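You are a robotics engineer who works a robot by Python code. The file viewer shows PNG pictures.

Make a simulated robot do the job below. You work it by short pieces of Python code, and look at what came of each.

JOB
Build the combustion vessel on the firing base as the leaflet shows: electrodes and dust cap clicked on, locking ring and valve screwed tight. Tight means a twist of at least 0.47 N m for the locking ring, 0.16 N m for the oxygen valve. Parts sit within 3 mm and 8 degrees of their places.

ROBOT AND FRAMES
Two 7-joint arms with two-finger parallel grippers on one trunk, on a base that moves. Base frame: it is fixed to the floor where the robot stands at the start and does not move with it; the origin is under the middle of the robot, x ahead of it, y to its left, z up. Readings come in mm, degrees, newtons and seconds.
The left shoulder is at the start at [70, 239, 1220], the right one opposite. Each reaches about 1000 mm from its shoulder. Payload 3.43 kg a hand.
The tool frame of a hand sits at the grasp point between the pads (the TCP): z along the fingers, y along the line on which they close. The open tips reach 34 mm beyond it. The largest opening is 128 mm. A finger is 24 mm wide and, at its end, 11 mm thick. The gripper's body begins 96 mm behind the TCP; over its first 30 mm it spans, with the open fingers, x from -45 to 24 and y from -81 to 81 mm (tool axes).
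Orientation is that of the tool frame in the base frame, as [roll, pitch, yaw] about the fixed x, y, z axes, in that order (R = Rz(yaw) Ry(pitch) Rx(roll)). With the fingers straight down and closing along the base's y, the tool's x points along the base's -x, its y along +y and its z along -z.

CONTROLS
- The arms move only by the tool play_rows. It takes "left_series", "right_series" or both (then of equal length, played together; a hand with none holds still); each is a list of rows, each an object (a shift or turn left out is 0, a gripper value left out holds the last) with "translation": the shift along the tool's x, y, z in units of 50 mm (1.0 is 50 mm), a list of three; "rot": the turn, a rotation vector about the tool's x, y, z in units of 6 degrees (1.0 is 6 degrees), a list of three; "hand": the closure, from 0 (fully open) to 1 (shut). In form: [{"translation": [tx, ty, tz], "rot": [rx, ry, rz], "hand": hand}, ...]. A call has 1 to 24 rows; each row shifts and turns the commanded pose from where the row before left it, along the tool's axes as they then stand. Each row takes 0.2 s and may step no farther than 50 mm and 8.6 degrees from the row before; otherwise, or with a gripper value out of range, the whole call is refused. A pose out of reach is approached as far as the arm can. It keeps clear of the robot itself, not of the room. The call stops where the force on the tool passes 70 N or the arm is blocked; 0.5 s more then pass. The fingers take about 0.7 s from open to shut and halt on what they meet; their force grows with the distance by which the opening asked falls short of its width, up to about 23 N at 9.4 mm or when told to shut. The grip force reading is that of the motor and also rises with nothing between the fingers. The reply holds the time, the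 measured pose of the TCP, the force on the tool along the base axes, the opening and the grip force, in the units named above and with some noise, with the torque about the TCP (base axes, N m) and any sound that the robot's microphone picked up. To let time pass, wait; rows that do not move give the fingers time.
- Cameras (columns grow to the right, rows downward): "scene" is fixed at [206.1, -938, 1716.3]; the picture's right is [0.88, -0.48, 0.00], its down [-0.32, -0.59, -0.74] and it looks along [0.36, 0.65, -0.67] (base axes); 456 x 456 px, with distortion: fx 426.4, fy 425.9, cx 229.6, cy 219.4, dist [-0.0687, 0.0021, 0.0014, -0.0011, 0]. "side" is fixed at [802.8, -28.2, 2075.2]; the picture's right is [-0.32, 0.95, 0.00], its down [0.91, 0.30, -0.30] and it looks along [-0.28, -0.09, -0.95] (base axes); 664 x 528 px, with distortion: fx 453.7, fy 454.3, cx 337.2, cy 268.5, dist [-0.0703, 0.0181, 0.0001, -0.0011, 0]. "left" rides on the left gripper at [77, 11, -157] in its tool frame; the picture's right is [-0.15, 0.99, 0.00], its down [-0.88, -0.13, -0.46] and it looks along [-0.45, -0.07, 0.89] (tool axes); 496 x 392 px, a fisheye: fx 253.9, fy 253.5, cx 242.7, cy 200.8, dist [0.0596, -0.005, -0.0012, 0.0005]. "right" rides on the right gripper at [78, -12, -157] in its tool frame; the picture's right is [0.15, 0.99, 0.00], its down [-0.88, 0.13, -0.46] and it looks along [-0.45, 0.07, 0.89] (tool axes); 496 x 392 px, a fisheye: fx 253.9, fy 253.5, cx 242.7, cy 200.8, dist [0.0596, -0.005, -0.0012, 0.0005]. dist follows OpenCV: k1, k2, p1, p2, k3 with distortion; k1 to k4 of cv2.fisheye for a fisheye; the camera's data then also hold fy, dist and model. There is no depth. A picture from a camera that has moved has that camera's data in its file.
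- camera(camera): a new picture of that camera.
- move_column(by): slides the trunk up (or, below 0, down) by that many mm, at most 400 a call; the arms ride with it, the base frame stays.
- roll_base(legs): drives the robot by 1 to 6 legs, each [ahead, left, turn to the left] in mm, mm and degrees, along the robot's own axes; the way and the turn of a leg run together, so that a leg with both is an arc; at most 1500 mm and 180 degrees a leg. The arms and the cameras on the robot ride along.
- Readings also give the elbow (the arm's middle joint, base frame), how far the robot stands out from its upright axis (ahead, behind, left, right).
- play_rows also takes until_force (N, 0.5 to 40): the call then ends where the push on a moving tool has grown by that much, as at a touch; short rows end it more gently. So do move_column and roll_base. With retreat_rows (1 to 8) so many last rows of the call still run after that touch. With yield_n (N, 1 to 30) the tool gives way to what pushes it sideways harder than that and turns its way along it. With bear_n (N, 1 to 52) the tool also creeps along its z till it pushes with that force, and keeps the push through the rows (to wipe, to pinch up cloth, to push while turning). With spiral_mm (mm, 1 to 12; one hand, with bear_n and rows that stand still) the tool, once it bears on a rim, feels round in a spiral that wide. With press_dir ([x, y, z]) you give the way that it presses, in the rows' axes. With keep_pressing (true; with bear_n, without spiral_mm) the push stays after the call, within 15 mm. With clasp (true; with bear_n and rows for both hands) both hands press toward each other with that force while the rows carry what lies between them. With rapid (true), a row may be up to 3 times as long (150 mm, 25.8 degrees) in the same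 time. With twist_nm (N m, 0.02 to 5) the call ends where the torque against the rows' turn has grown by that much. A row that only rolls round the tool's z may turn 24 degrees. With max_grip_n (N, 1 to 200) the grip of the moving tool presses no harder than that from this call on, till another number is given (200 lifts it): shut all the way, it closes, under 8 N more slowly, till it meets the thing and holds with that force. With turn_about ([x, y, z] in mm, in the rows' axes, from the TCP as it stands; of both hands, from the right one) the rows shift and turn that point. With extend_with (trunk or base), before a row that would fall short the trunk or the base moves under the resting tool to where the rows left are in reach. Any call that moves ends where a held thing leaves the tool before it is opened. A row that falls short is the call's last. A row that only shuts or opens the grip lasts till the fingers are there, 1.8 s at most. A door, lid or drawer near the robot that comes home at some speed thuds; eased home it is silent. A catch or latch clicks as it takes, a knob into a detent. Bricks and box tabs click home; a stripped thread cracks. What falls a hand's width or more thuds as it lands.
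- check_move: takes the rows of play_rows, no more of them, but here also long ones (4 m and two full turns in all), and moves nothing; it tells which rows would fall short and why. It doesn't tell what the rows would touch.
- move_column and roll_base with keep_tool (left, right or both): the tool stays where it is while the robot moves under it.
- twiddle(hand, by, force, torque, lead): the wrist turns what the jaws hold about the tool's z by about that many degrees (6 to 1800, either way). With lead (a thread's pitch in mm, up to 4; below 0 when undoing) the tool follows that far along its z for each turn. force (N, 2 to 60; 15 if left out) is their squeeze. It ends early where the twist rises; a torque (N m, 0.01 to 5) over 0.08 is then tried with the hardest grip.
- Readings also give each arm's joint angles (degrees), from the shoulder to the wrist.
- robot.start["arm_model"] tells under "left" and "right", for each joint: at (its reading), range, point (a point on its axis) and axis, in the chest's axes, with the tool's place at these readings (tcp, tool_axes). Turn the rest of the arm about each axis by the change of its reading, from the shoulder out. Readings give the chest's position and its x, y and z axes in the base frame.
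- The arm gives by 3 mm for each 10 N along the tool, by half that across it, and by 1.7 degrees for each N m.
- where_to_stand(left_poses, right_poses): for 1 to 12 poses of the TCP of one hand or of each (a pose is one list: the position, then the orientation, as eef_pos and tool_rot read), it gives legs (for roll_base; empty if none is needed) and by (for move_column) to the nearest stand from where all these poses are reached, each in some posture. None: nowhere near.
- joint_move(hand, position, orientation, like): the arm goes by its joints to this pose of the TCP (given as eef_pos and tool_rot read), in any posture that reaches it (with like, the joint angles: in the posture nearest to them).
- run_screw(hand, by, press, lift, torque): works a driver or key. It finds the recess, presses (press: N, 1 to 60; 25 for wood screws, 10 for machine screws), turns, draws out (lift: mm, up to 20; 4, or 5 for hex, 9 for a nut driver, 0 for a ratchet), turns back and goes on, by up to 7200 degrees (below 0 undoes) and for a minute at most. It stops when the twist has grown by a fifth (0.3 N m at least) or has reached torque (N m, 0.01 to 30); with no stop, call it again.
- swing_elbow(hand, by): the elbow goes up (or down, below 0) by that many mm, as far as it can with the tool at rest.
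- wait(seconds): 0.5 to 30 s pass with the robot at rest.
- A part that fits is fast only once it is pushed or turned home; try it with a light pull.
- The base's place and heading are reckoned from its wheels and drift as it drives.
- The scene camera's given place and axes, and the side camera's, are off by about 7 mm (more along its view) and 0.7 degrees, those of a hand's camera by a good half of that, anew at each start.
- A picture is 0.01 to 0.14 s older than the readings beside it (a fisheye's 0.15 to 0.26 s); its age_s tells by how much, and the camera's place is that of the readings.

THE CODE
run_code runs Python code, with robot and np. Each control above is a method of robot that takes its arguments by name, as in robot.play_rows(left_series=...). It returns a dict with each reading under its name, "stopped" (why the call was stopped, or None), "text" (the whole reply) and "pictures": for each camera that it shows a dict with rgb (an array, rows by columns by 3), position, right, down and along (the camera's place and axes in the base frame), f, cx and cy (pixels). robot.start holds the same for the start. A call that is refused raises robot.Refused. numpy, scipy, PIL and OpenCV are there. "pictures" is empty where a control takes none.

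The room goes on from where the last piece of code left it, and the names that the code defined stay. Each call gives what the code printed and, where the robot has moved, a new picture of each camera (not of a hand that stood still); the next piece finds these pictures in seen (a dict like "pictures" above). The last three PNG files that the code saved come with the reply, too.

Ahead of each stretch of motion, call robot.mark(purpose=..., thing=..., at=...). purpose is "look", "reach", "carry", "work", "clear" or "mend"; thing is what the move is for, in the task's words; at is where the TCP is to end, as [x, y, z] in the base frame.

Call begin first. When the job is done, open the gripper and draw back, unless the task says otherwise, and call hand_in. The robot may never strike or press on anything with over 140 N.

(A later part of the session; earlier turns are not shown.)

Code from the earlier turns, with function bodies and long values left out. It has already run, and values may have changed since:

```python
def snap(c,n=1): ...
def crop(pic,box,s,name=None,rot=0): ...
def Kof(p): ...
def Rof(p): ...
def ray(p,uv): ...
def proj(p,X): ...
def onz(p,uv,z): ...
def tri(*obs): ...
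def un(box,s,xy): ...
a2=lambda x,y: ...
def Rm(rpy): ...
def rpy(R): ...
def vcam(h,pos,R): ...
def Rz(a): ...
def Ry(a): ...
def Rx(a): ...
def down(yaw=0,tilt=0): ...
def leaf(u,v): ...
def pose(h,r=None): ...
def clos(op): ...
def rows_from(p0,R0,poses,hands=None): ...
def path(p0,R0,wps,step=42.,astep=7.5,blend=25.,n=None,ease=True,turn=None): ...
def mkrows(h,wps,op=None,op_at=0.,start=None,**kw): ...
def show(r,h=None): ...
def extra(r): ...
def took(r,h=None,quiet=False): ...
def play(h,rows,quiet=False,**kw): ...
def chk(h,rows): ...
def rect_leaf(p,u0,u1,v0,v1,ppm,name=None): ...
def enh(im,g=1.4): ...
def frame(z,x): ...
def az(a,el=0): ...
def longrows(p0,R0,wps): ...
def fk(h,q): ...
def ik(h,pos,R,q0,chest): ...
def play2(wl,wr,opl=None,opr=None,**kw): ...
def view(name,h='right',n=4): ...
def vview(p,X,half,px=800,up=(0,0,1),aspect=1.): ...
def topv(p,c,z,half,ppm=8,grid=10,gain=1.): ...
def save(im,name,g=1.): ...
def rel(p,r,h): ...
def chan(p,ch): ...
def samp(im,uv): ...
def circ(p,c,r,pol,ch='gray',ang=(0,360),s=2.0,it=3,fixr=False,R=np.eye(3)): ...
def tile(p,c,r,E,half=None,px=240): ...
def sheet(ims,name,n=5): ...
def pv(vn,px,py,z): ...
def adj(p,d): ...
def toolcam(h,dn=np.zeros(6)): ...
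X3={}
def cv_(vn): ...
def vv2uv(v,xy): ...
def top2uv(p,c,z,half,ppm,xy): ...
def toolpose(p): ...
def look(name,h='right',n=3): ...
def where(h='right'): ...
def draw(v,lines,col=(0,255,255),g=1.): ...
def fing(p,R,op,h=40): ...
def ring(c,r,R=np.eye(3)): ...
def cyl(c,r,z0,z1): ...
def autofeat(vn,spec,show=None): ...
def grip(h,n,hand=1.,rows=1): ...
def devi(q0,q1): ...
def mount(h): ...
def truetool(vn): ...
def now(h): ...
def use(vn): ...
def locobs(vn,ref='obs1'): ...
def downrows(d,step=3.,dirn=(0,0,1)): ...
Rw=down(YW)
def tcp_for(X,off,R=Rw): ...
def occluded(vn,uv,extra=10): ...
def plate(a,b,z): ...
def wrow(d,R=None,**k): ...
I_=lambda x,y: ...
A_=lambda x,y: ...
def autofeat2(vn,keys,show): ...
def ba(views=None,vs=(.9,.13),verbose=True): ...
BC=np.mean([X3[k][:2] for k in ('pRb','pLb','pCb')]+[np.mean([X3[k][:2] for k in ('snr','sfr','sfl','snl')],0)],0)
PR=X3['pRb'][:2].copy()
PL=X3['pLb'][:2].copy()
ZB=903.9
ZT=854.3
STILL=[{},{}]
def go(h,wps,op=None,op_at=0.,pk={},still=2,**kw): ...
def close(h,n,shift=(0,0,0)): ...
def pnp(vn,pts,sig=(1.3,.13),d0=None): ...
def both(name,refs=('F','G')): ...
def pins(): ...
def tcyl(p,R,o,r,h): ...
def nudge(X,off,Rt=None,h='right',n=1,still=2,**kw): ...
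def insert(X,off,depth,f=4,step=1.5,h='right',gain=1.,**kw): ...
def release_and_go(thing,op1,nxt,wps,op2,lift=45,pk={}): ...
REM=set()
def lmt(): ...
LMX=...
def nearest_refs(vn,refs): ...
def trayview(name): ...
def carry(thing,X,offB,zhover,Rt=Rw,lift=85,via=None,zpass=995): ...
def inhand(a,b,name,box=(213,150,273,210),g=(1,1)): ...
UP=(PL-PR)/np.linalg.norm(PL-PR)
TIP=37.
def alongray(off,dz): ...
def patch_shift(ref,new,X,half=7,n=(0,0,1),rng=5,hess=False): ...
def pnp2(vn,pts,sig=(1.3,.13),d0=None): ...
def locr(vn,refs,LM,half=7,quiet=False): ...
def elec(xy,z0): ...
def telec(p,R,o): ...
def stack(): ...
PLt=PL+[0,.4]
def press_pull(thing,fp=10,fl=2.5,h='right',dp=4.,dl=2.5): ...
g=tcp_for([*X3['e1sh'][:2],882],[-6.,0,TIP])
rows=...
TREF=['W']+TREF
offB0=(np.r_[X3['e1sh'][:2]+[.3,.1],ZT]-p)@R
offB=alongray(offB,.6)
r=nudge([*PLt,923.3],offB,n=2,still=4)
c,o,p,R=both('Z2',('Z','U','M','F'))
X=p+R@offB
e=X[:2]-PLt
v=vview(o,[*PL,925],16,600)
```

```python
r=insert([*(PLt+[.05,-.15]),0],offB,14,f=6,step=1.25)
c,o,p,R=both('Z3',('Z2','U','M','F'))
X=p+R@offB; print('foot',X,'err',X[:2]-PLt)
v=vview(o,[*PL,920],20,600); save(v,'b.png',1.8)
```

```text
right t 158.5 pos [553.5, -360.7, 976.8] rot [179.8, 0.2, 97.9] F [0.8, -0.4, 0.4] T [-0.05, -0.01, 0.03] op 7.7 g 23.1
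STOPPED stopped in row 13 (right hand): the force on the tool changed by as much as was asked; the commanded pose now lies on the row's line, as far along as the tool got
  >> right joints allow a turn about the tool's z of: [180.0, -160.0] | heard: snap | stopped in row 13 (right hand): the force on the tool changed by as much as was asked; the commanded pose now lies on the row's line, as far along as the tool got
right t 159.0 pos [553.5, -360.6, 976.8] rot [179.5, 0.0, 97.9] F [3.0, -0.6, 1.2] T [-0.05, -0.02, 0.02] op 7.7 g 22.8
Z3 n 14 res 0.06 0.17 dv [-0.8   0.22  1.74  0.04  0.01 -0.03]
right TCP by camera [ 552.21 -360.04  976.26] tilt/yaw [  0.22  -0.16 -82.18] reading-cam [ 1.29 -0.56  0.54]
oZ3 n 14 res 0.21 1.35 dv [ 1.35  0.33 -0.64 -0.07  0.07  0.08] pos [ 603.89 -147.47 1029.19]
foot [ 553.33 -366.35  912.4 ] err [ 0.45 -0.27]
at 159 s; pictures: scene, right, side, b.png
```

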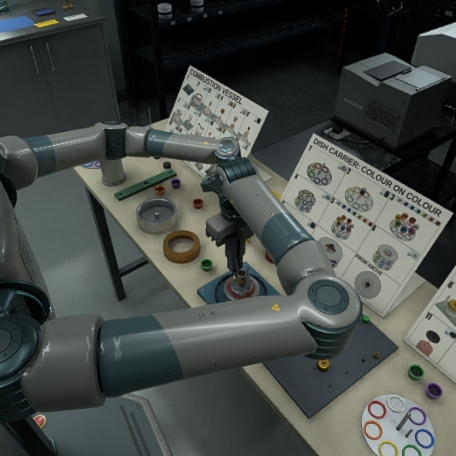

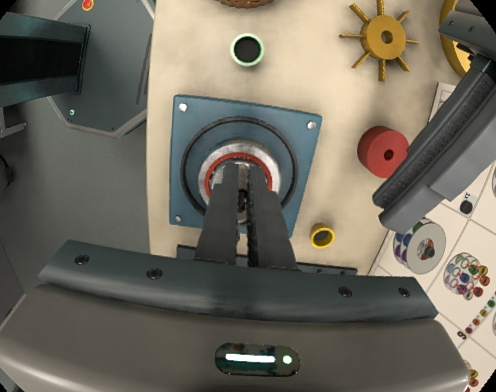

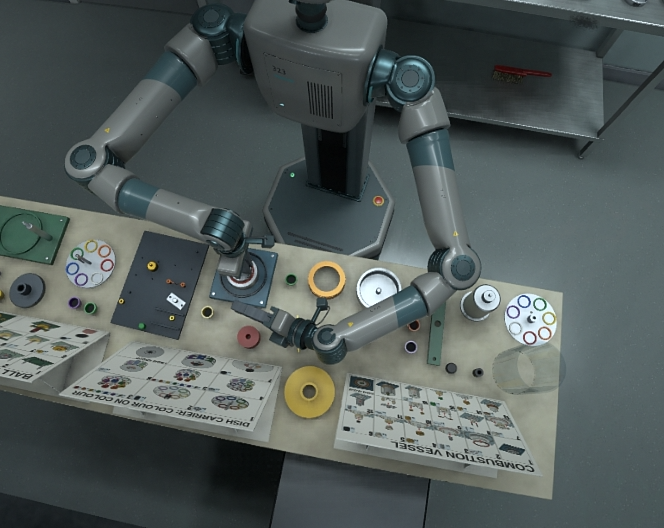

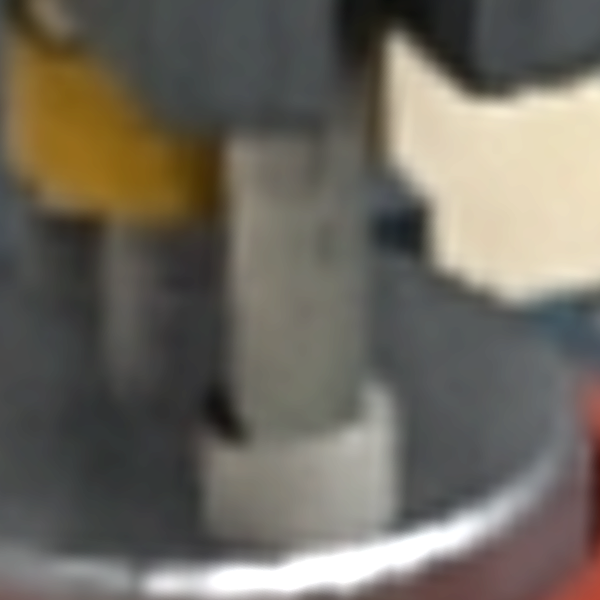

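```python
r=press_pull('second electrode',dl=2.)
```

```text
right t 161.0 pos [553.5, -360.6, 976.8] rot [179.7, 0.0, 97.9] F [1.4, -0.8, -0.4] T [-0.07, -0.03, -0.01] op 7.7 g 22.8
STOPPED stopped in row 5 (right hand): the force on the tool changed by as much as was asked; the commanded pose now lies on the row's line, as far along as the tool got
  >> right joints allow a turn about the tool's z of: [180.0, -160.0] | stopped in row 5 (right hand): the force on the tool changed by as much as was asked; the commanded pose now lies on the row's line, as far along as the tool got
right t 162.2 pos [553.4, -360.6, 976.8] rot [179.7, -0.1, 97.8] F [2.9, -1.4, 0.5] T [-0.06, -0.03, 0.01] op 7.7 g 23.0
STOPPED stopped in row 4 (right hand): the force on the tool changed by as much as was asked; the commanded pose now lies on the row's line, as far along as the tool got
  >> right joints allow a turn about the tool's z of: [180.0, -160.0] | stopped in row 4 (right hand): the force on the tool changed by as much as was asked; the commanded pose now lies on the row's line, as far along as the tool got
rose 0.0
at 162 s; pictures: scene, side
```

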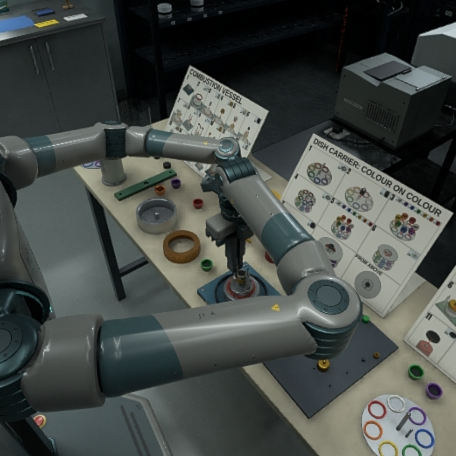

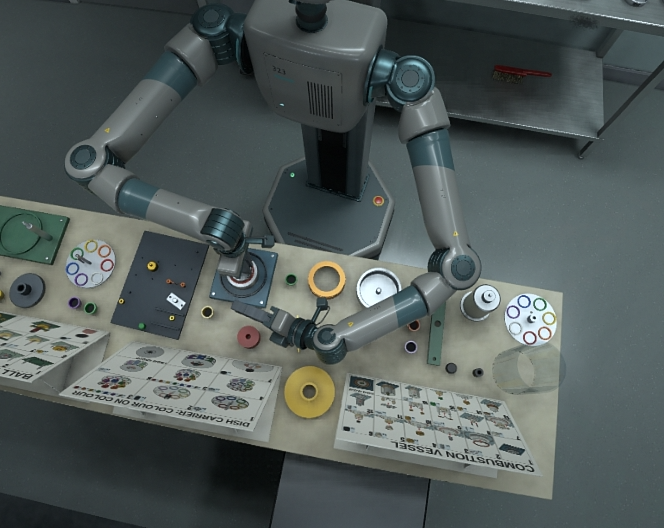

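```python
FC=(X3['eye1']+X3['eye2'])/2; dv_=X3['eye1']-X3['eye2']; yf=np.degrees(np.arctan2(dv_[1],dv_[0]))-90; print(FC,yf)
Rf=down(yf); g=tcp_for([*FC[:2],864],[-.5,0,TIP],Rf)
p,R=now('right')
robot.mark(purpose='clear',thing='second electrode',at=list(p+[0,0,60]))
play('right',[{'hand':clos(22)},{}],quiet=True)
robot.mark(purpose='reach',thing='fuse wire',at=list(g))
wps=[(p+R[:,0]*3+[0,0,62],R),((595,-455,1045),down(-50)),(g+[0,0,70],Rf),(g,Rf)]
rows=mkrows('right',wps,start=(p,R),op=70,op_at=1.3,blend=16,step=32); print(len(rows)); chk('right',rows)
r=play('right',rows+STILL); print(r['right_joint angles'])
TREF=['Y']+TREF
c,p,R=trayview('AA')
for k in ('eye1','eye2'):
    cc,r_,e,E=circ(c,X3[k],6.2,-1,'red',s=1.5); print(k,cc,r_,e,'in tool',(cc-p)@R)
v=vview(c,FC,42,900,up=R[:,0],aspect=.6); draw(v,fing(p,R,71)+cyl(X3['eye1'],6.2,866.5,872.6)+cyl(X3['eye2'],6.2,866.5,872.6),g=1.3).save('a.png')
look('oAA','left'); o=locobs('oAA'); v=vview(o,[*BC,945],48,800); draw(v,elec(PR,912.3)+elec(PL,912.3),g=1.6).save('b.png')
```

```text
[ 639.12 -555.18  872.59] 5.313350192004705
18
every row is in reach
right t 167.5 pos [638.2, -555.2, 898.9] rot [179.7, 0.2, -175.0] F [0.4, -0.4, -1.2] T [0.01, 0.01, 0.0] op 69.6 g 0.1
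  >> right joints allow a turn about the tool's z of: [300.0, -40.0]
[80.2, 40.4, -87.2, 98.3, -98.0, 87.1, -127.4]
AA n 3 res 0.1 0.66 dv [-0.45 -1.4  -0.01 -0.03  0.01  0.09]
right TCP by camera [ 636.29 -555.24  898.31] tilt/yaw [ 0.13 -0.04  5.08] reading-cam [1.91 0.04 0.59]
eye1 [ 636.48 -534.21  872.59] 5.669826129482297 0.15029805138502106 in tool [-2.03 20.87 25.77]
eye2 [ 640.3  -575.58  872.59] 5.648138722225408 0.1621744342480171 in tool [ -2.18 -20.68  25.68]
oAA n 14 res 0.12 0.39 dv [ 0.74  0.49  0.38 -0.03  0.01  0.  ] pos [ 603.4  -148.23 1029.7 ]
at 168 s; pictures: scene, right, side, a.png, b.png
```

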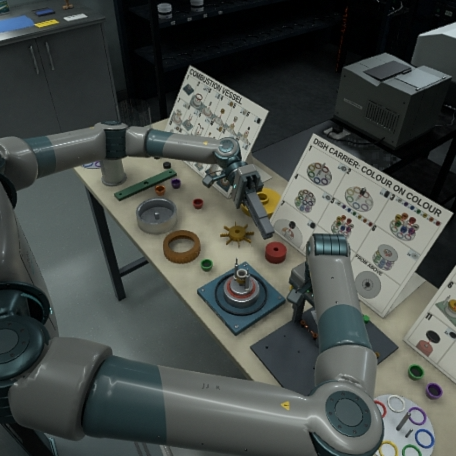

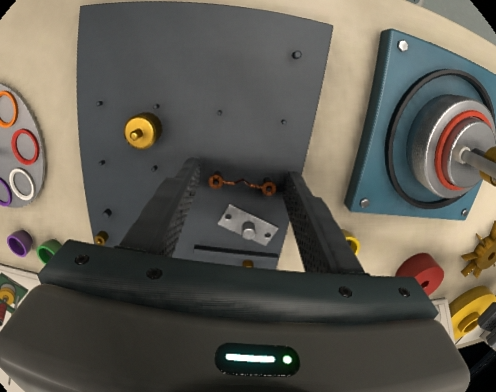

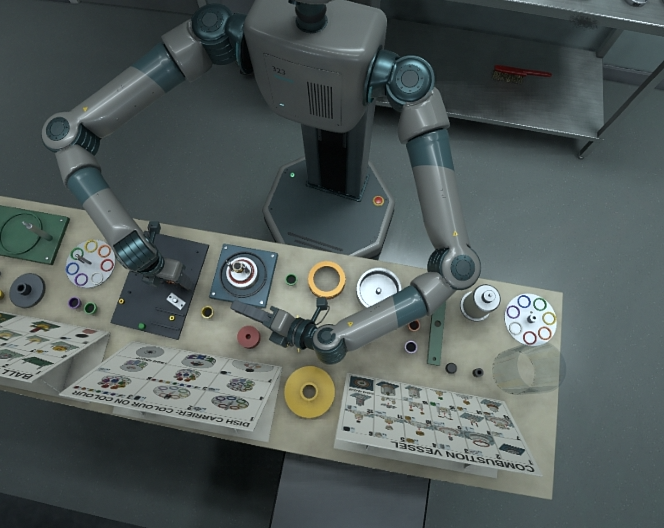

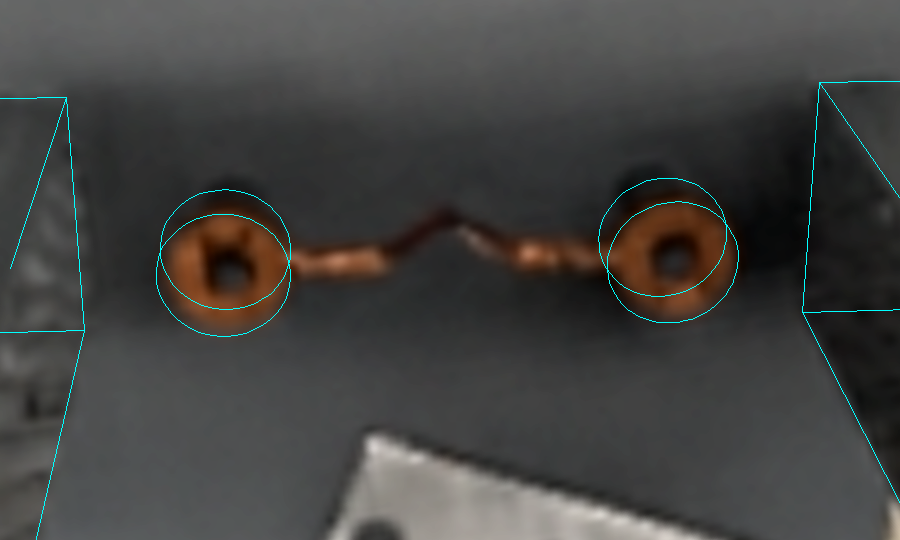

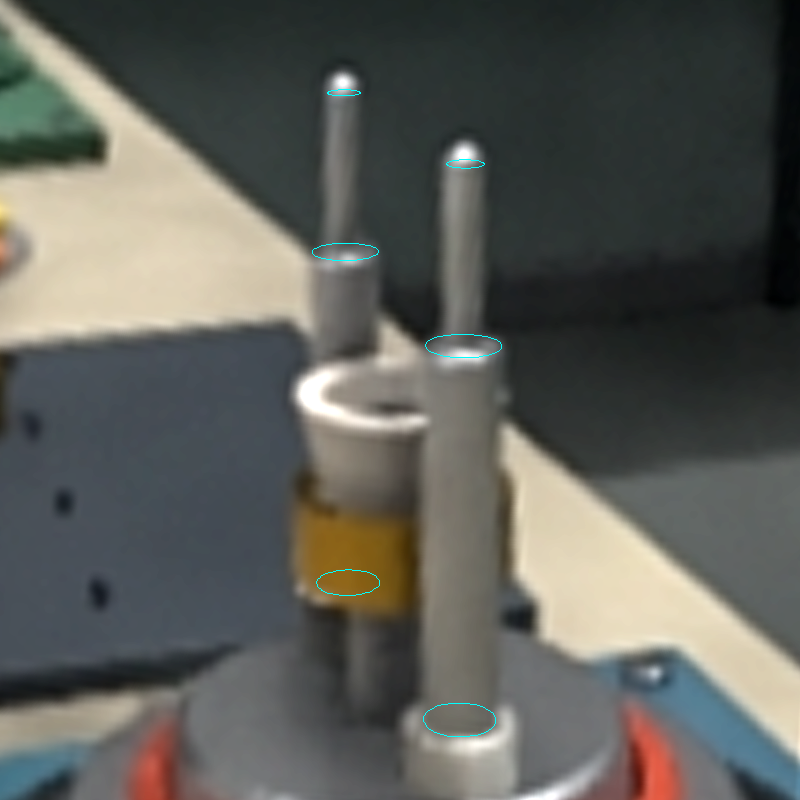

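```python
r=close('right',10)
look('AB'); LMX+= [onz(cv_('AA'),uv,z) for uv,z in [((296,55),862),((283.5,122),860),((219.5,112),860),((100,103),859),((102.5,162),859),((155,168),859),((108,212),860)]]
c=locr('AB',['AA'],lmt(),half=9); p,R=use('AB')
def eyes(c,p,R,zt,ch='red',r0=5.7):
    out=[]
    for s in (1,-1):
        cc,r_,e,E=circ(c,p+R@[EX,s*20.8,zt],r0,-1,ch,s=1.6,R=R); out.append((cc-p)@R); print('eye',out[-1],round(r_,2),round(e,2))
    return out
EX=-2.1; zt=((FC-p)@R)[2]; E0=eyes(c,p,R,zt)
REM|={'eye1','eye2'}; TREF=['AA']+TREF
Re=down(8.3); offT=alongray((E0[0]+E0[1])/2,-2); offT[1]=0; offB=offT+[0,0,6]; print(offB)
if 48<r['right_opening']<57:
    r=carry('fuse wire',[*BC,958],offB,989,Rt=Re,lift=110,zpass=1055)
    c,o,p,R=both('AC',('O','X','M','F','A'))
    X=p+R@offB; print('fuse',X,'err',X[:2]-BC, r['right_joint angles'])
    def tfuse(p,R,o): return tcyl(p,R,o+[0,20.7,0],6,6)+tcyl(p,R,o-[0,20.7,0],6,6)
    v=vview(o,[*BC,980],40,800); draw(v,elec(PR,912.3)+elec(PL,912.3)+tfuse(p,R,offB),g=1.8).save('b.png')
    v=vview(c,[*BC,982],36,1000,up=R[:,0],aspect=.7); save(v,'a.png',1.3); draw(v,elec(PR,912.3)+elec(PL,912.3)+tfuse(p,R,offB),g=1.3).save('c.png')
```

```text
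right t 169.3 pos [637.7, -554.7, 900.3] rot [179.7, -0.1, -174.9] F [-0.6, -0.3, -0.5] T [0.01, -0.01, 0.01] op 52.6 g 9.4
  >> right joints allow a turn about the tool's z of: [300.0, -40.0]
AB n 10 res 0.05 0.1 dv [-0.62 -1.81  0.07 -0.07  0.02 -0.  ]
eye [-1.63 20.67 25.66] 5.46 0.15
eye [ -1.83 -20.74  25.66] 5.67 0.17
[-0.87  0.   29.66]
right t 172.6 pos [555.3, -385.9, 1022.7] rot [180.0, 0.0, -171.7] F [0.6, 0.9, -0.1] T [0.0, -0.05, 0.01] op 52.6 g 9.1
  >> right joints allow a turn about the tool's z of: [270.0, -60.0]
AC n 11 res 0.28 0.76 dv [-0.36 -0.4   1.58  0.03  0.   -0.06]
right TCP by camera [ 554.85 -386.03 1020.31] tilt/yaw [-0.02 -0.1   8.34] reading-cam [0.45 0.13 2.39]
oAC n 14 res 0.16 2.18 dv [ 2.12  1.27 -0.21  0.08  0.04 -0.03] pos [ 603.45 -147.76 1029.33]
fuse [ 555.77 -385.91  990.64] err [-0.19  1.03] [89.5, 24.2, -82.8, 109.2, -88.4, 96.6, -103.4]
at 173 s; pictures: scene, right, side, b.png, a.png, c.png
```

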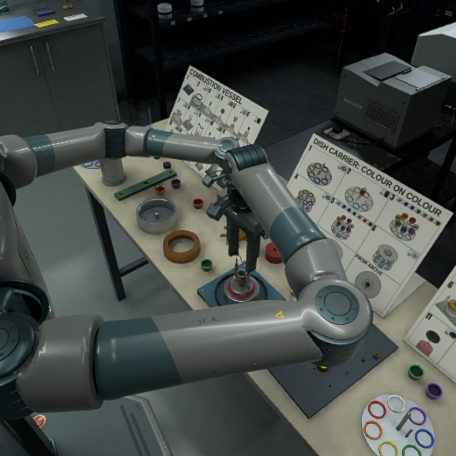

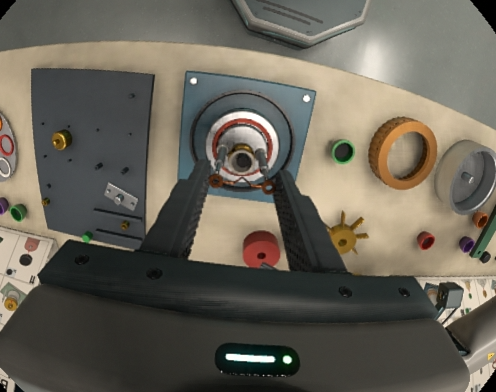

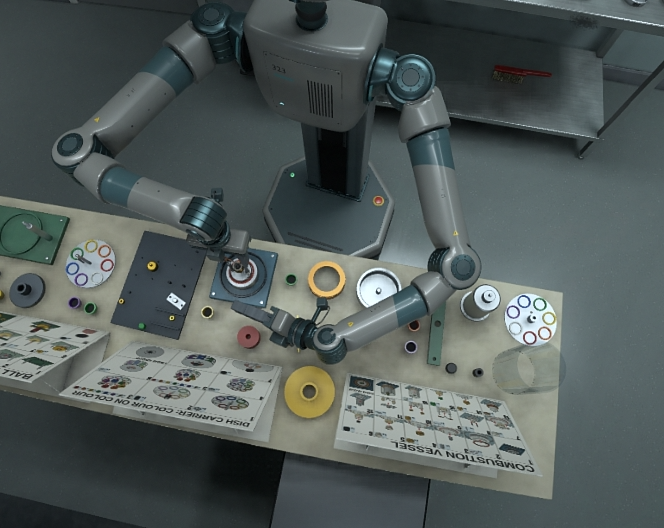

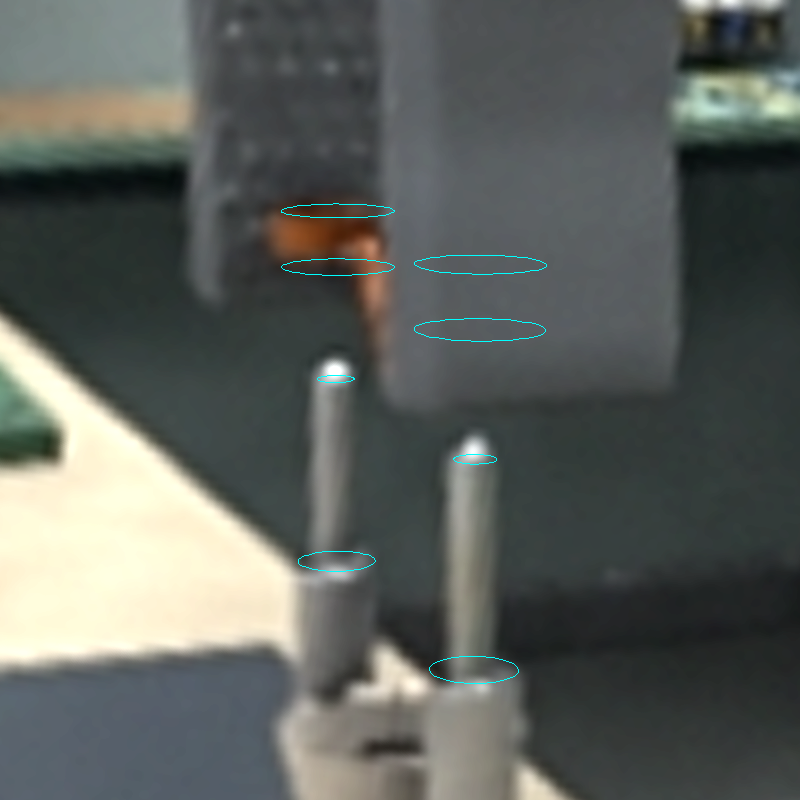

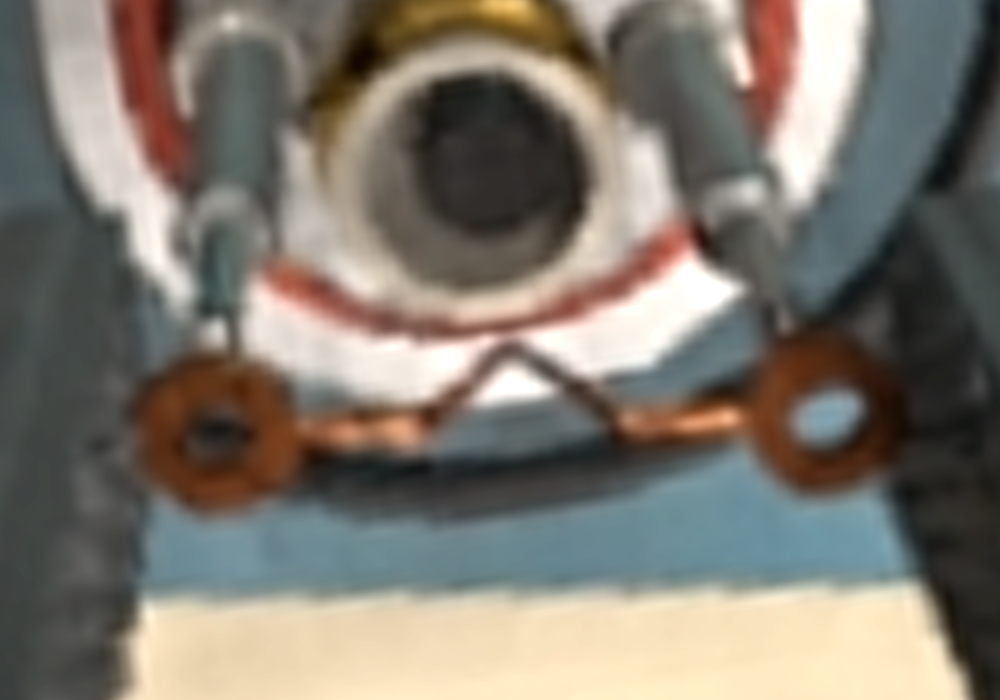

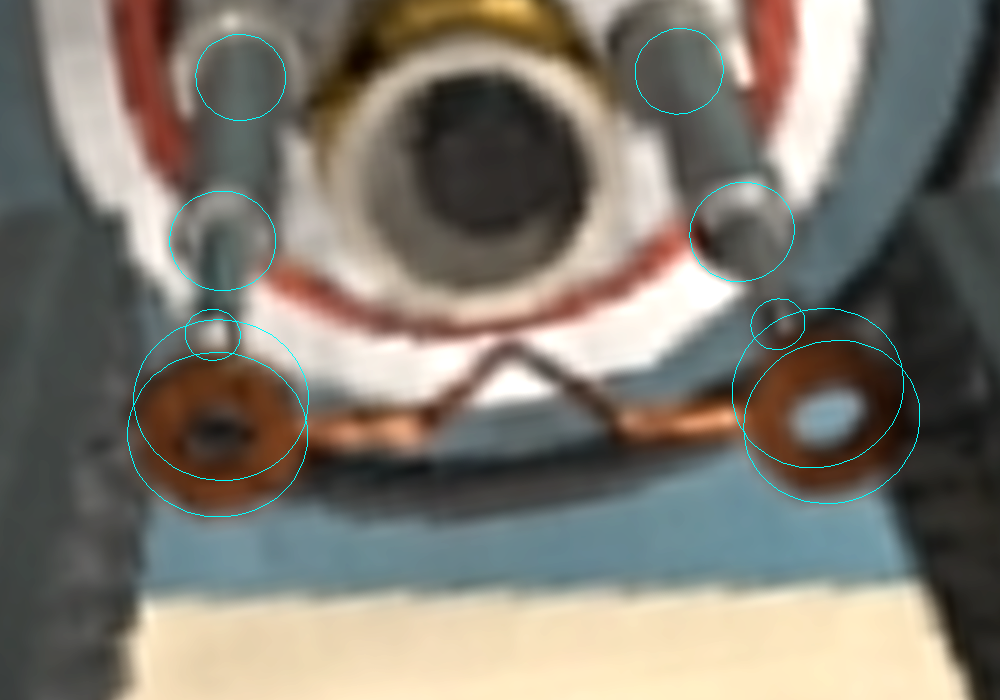

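```python
offB=np.array([-1.8,0,28.1])
r=nudge([*BC,984],offB,Rt=Re,n=3,still=4)
c,o,p,R=both('AD',('AC','O','X','M','F'))
X=p+R@offB; print('fuse',X,'err',X[:2]-BC)
def tfuse(p,R,o): return tcyl(p,R,o+[0,20.7,0],5.9,4.6)+tcyl(p,R,o-[0,20.7,0],5.9,4.6)
v=vview(o,[*BC,980],30,800); draw(v,elec(PR,912.3)+elec(PL,912.3)+tfuse(p,R,offB),g=1.8).save('b.png')
v=vview(c,[*BC,982],36,1000,up=R[:,0],aspect=.5); draw(v,elec(PR,912.3)+elec(PL,912.3)+tfuse(p,R,offB),g=1.3).save('c.png')
```

```text
right t 174.0 pos [554.9, -389.4, 1014.6] rot [180.0, 0.0, -171.7] F [0.3, -0.1, -0.6] T [0.0, 0.04, 0.0] op 52.6 g 9.0
  >> right joints allow a turn about the tool's z of: [270.0, -60.0]
AD n 13 res 0.07 0.21 dv [ 0.51 -0.38  1.93  0.   -0.02  0.12]
right TCP by camera [ 553.77 -388.49 1011.82] tilt/yaw [-0.1  -0.06  8.34] reading-cam [ 1.13 -0.91  2.78]
oAD n 14 res 0.22 1.97 dv [ 2.34  1.29  0.02  0.03  0.08 -0.02] pos [ 603.6  -148.   1029.08]
fuse [ 555.59 -388.28  983.72] err [-0.37 -1.34]
at 174 s; pictures: scene, right, side, b.png, c.png
```

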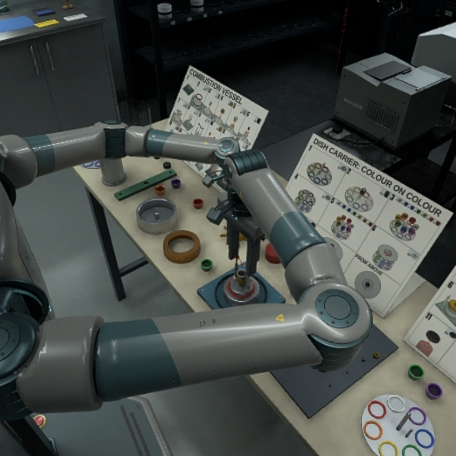

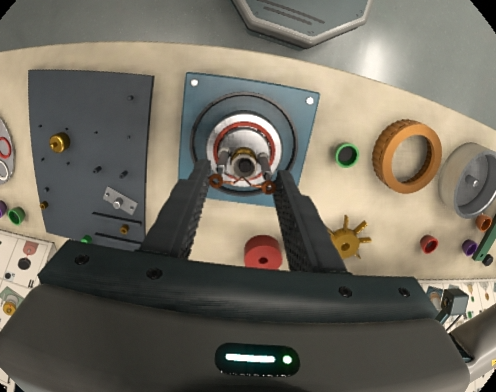

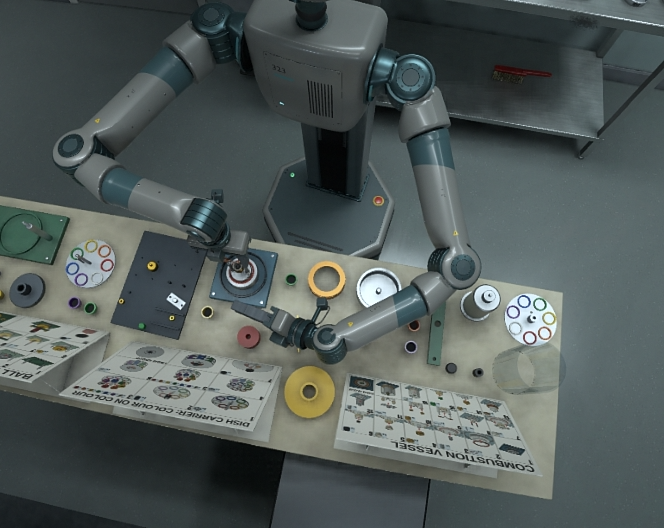

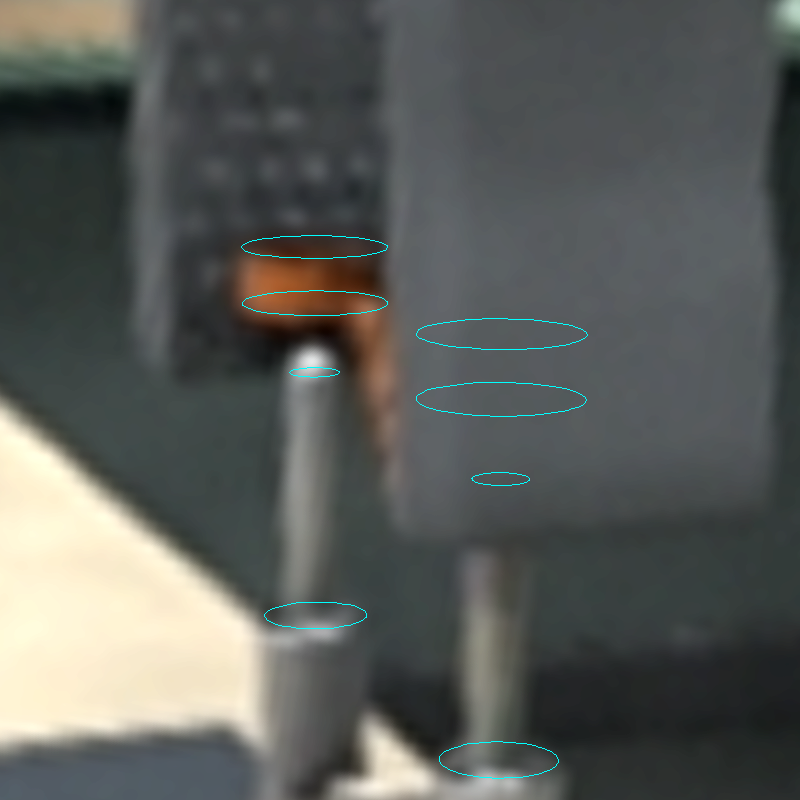

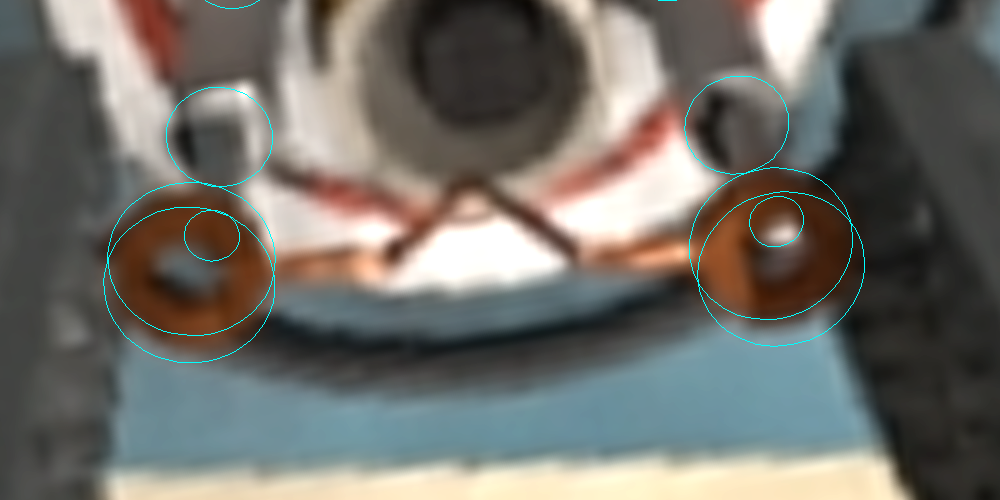

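```python
offB=np.array([-2.1,0,29.])
r=insert([*BC,0],offB,27.5,f=5,step=1.6,gain=.9)
c,o,p,R=both('AE',('AD','AC','O','F'))
X=p+R@offB; print('fuse',X,'err',X[:2]-BC)
v=vview(o,[*BC,965],32,800); draw(v,elec(PR,912.3)+elec(PL,912.3),g=1.8).save('b.png')
v=vview(c,[*BC,965],36,1000,up=R[:,0],aspect=.6); save(v,'c.png',1.3)
```

```text
right t 178.0 pos [554.1, -385.8, 988.6] rot [180.0, -0.1, -171.7] F [-0.3, -0.3, 0.8] T [0.01, -0.05, 0.04] op 52.6 g 9.2
  >> right joints allow a turn about the tool's z of: [280.0, -60.0]
right t 178.5 pos [554.2, -386.0, 988.5] rot [179.9, 0.0, -171.6] F [-0.6, 0.1, 2.2] T [0.08, 0.07, -0.01] op 52.6 g 8.8
AE n 13 res 0.04 0.14 dv [-0.72 -0.26  0.71  0.01  0.04 -0.05]
right TCP by camera [ 554.06 -386.66  986.61] tilt/yaw [0.08 0.01 8.32] reading-cam [0.14 0.66 1.89]
oAE n 14 res 0.23 1.72 dv [ 2.08  1.32  0.01  0.04  0.05 -0.04] pos [ 603.37 -147.96 1029.43]
fuse [ 556.13 -386.32  957.61] err [0.17 0.62]
at 179 s; pictures: scene, right, side, b.png, c.png
```

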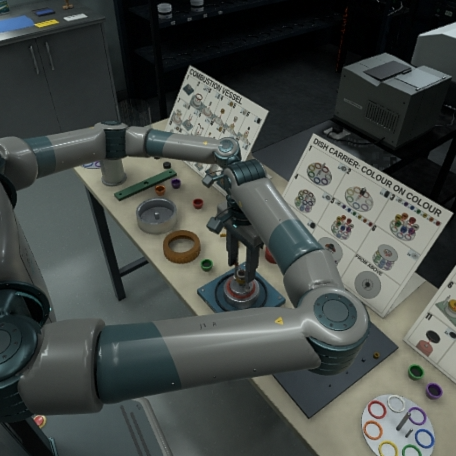

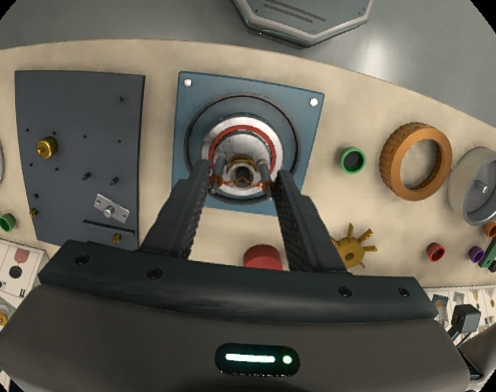

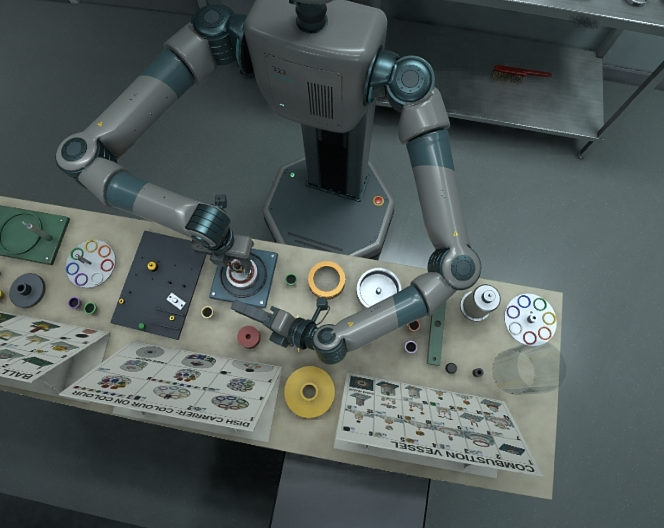

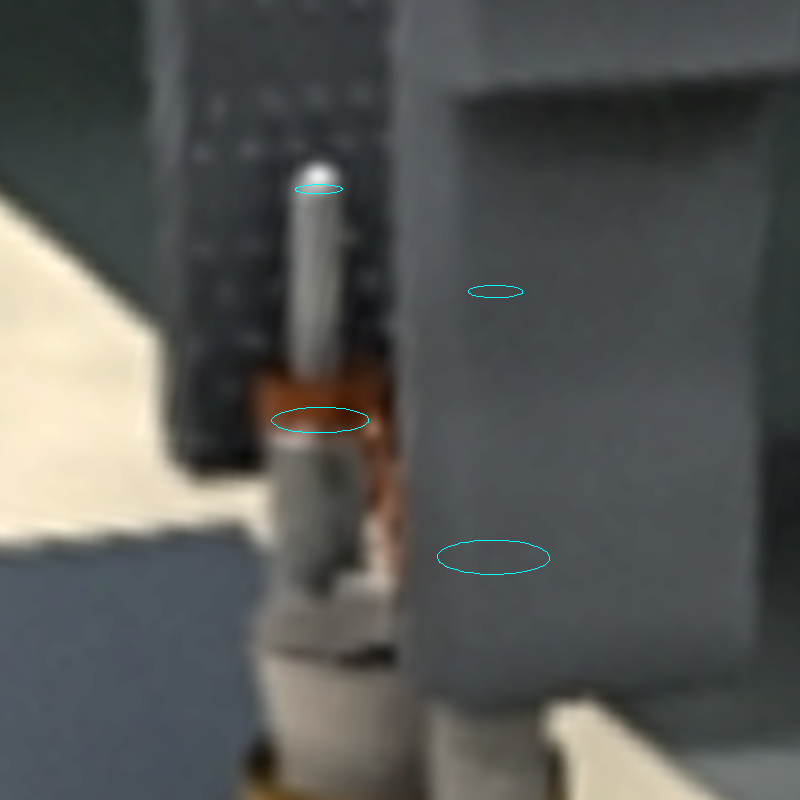

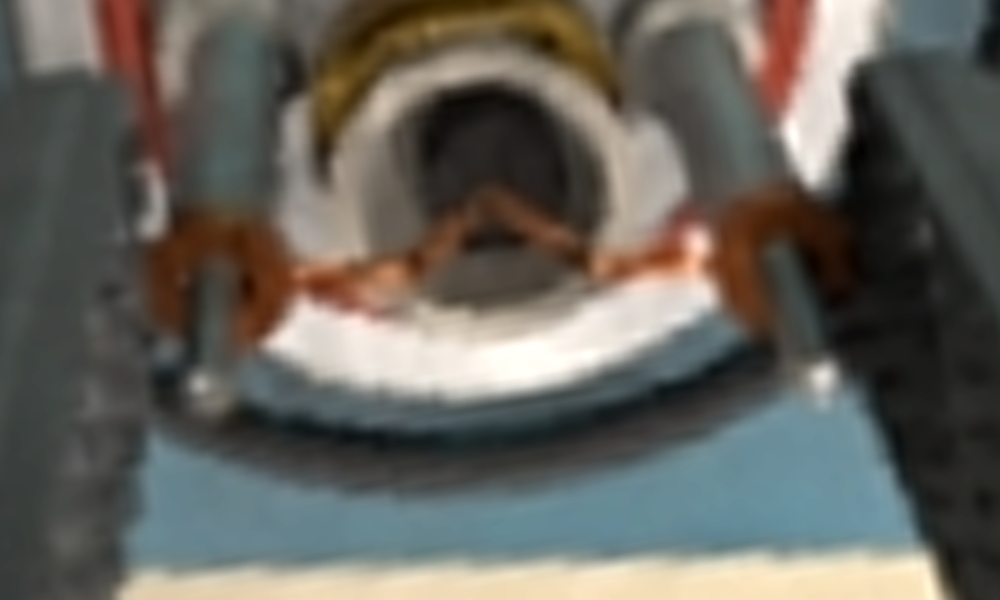

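```python
obs=[(cv_('P'),(307,67.5)),(cv_('R'),(292.5,105)),(cv_('N'),(341.5,111)),(cv_('B'),(388,170.5)),(cv_('T'),(326.5,45))]
X,e=tri(*obs); print(X,e)
ob2=[]
for c_,uv in obs:
    cc,r_,e,E=circ(c_,onz(c_,uv,863.5),3,1,'r',s=1.5); ob2.append((c_,proj(c_,cc)[0])); print(cc,r_,e)
X,e=tri(*ob2); print(X,e); X3['sl1']=X
ims=[]
for k,vs_ in (('sl1',('B','N','D','oW')),('sl2',('A','I','J','P'))):
    for vn in vs_:
        v=vview(cv_(vn),[*X3[k][:2],859],14,300); ims.append(draw(v,cyl(X3[k],6,ZT,863.5),g=1.6))
sheet(ims,'a.png',4)
topv(cv_('P'),(715,-545),862,60,8,10,1.6).save('b.png')
kn,e=tri((cv_('P'),(238.5,61.5)),(cv_('N'),(281,105)),(cv_('B'),(354,169.5)),(cv_('AA'),(247.5,230.5))); print('knob',kn,e,(X3['bh1']+X3['bh2'])/2)
ims=[]
for vn in ('B','N','AA','oW'):
    m=(X3['bh1']+X3['bh2'])/2; v=vview(cv_(vn),[*m[:2],862],18,300); ims.append(draw(v,cyl(m,5.5,857,869),g=1.3))
sheet(ims,'c.png',4)
```

```text
[ 731.31 -527.55  862.04] [0.6, 0.1, 0.6, 0.1, 0.0]
[ 731.03 -527.08  863.5 ] 3.3467867434594734 0.1400816541020647
[ 731.02 -527.43  863.5 ] 3.3244796720798706 0.14646826202096935
[ 731.16 -527.14  863.5 ] 3.2815915945605143 0.0740445886484736
[ 730.4 -527.7  863.5] 2.4809373656033746 0.25553779643360125
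[ 731.2  -527.08  863.5 ] 3.2904335472677233 0.14596830384742648
[ 731.03 -527.29  863.37] [0.3, 0.2, 0.3, 0.5, 0.3]
knob [ 683.89 -539.23  866.68] [0.7, 0.2, 1.0, 1.1] [ 683.53 -538.77  857.06]
at 179 s; pictures: a.png, b.png, c.png
```

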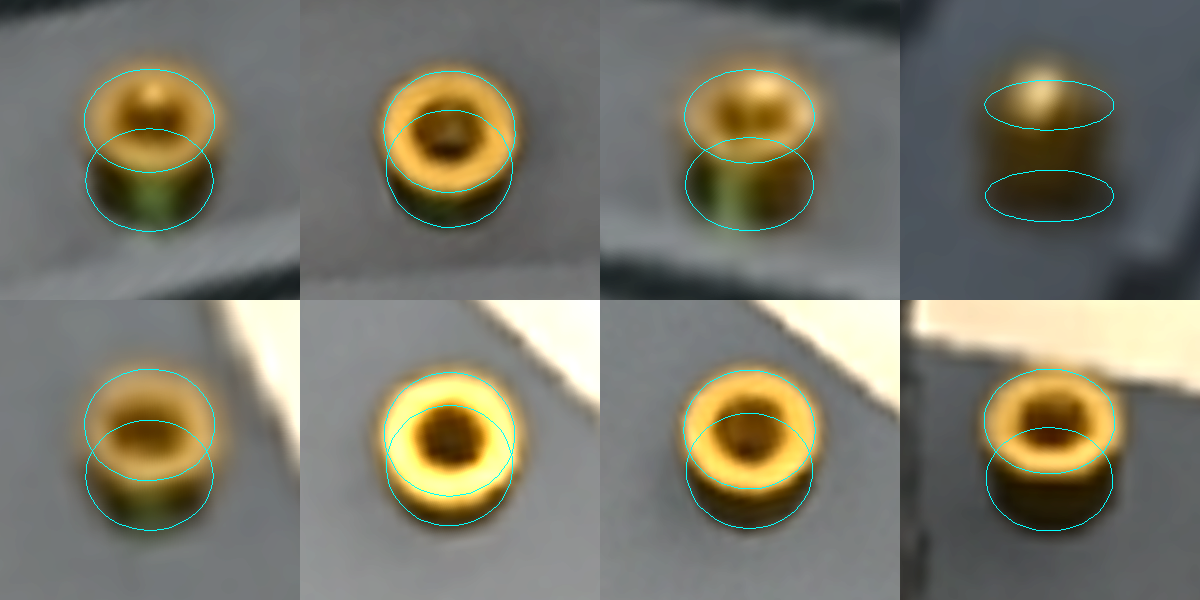

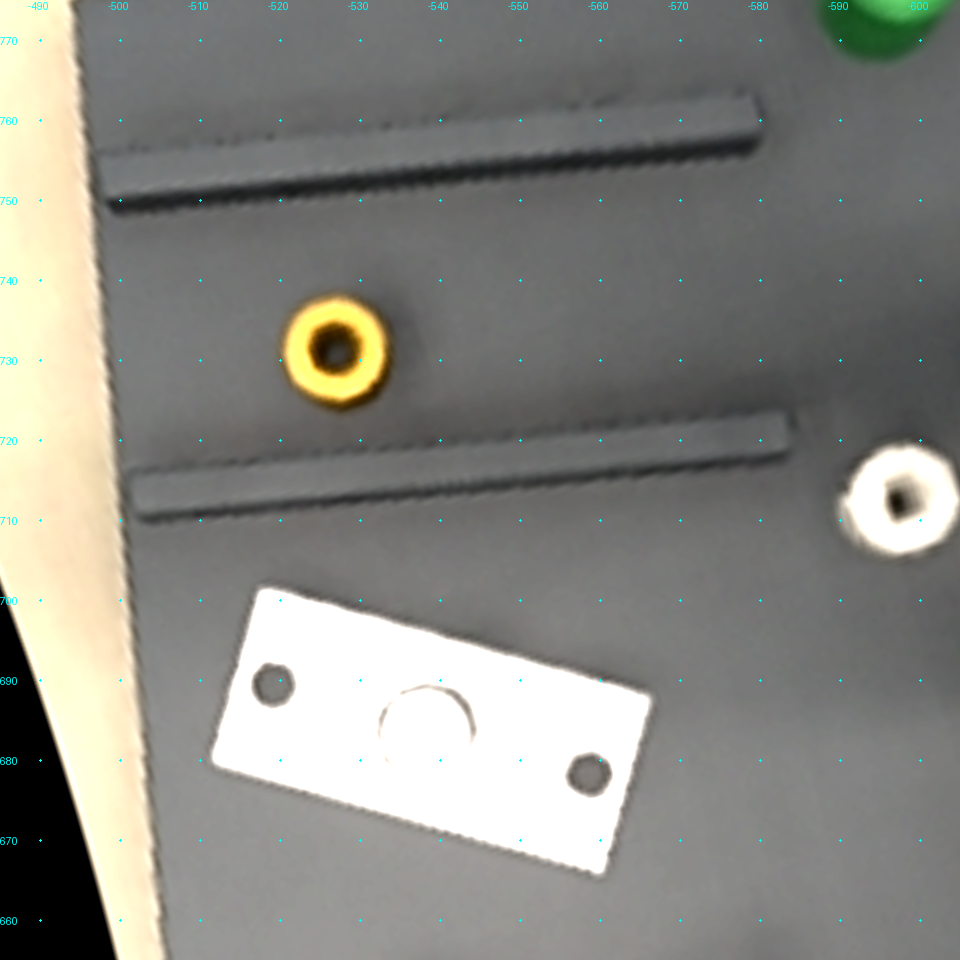

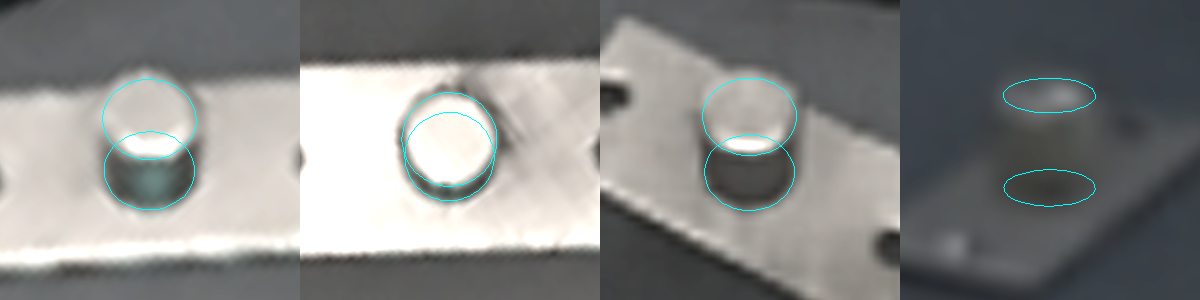

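```python
Rs=down(4.8); g=tcp_for([*X3['sl1'][:2],858],[4.6,0,TIP],Rs)
r=release_and_go('fuse wire',62,'brass sleeve',[((640,-460,1040),Rs),(g+[0,0,60],Rs),(g+[0,0,8],Rs)],26,lift=48,pk=dict(step=34,blend=15))
c,p,R=trayview('AF')
cc,r_,e,E=circ(c,X3['sl1'],3.2,1,'r',s=1.8); d=(cc-p)@R; print('sleeve',cc,r_,e,'in tool',d)
v=vview(c,X3['sl1'],32,700,up=R[:,0]); draw(v,fing(p,R,27)+cyl(cc,6.5,ZT,cc[2]),g=1.5).save('a.png')
look('oAF','left'); o=locobs('oAF'); v=vview(o,[*BC,955],32,700); save(v,'b.png',1.5)
```

```text
right t 182.2 pos [737.6, -525.8, 902.5] rot [-179.9, 0.0, -175.0] F [0.5, 0.9, 0.5] T [0.02, 0.03, 0.03] op 26.3 g 0.1
  >> right joints allow a turn about the tool's z of: [310.0, -30.0]
AF n 7 res 0.27 0.51 dv [ 0.75 -0.65 -3.24 -0.18  0.01  0.  ]
right TCP by camera [ 735.2  -526.79  903.44] tilt/yaw [-0.19  0.12  5.  ] reading-cam [ 2.4   0.99 -0.94]
sleeve [ 731.19 -527.29  863.37] 3.3137021497910304 0.14704275946571008 in tool [ 3.96 -0.02 40.09]
oAF n 14 res 0.2 2.06 dv [ 1.65  1.08 -0.58  0.1  -0.01 -0.05] pos [ 603.05 -148.01 1030.01]
at 182 s; pictures: scene, right, side, a.png, b.png
```

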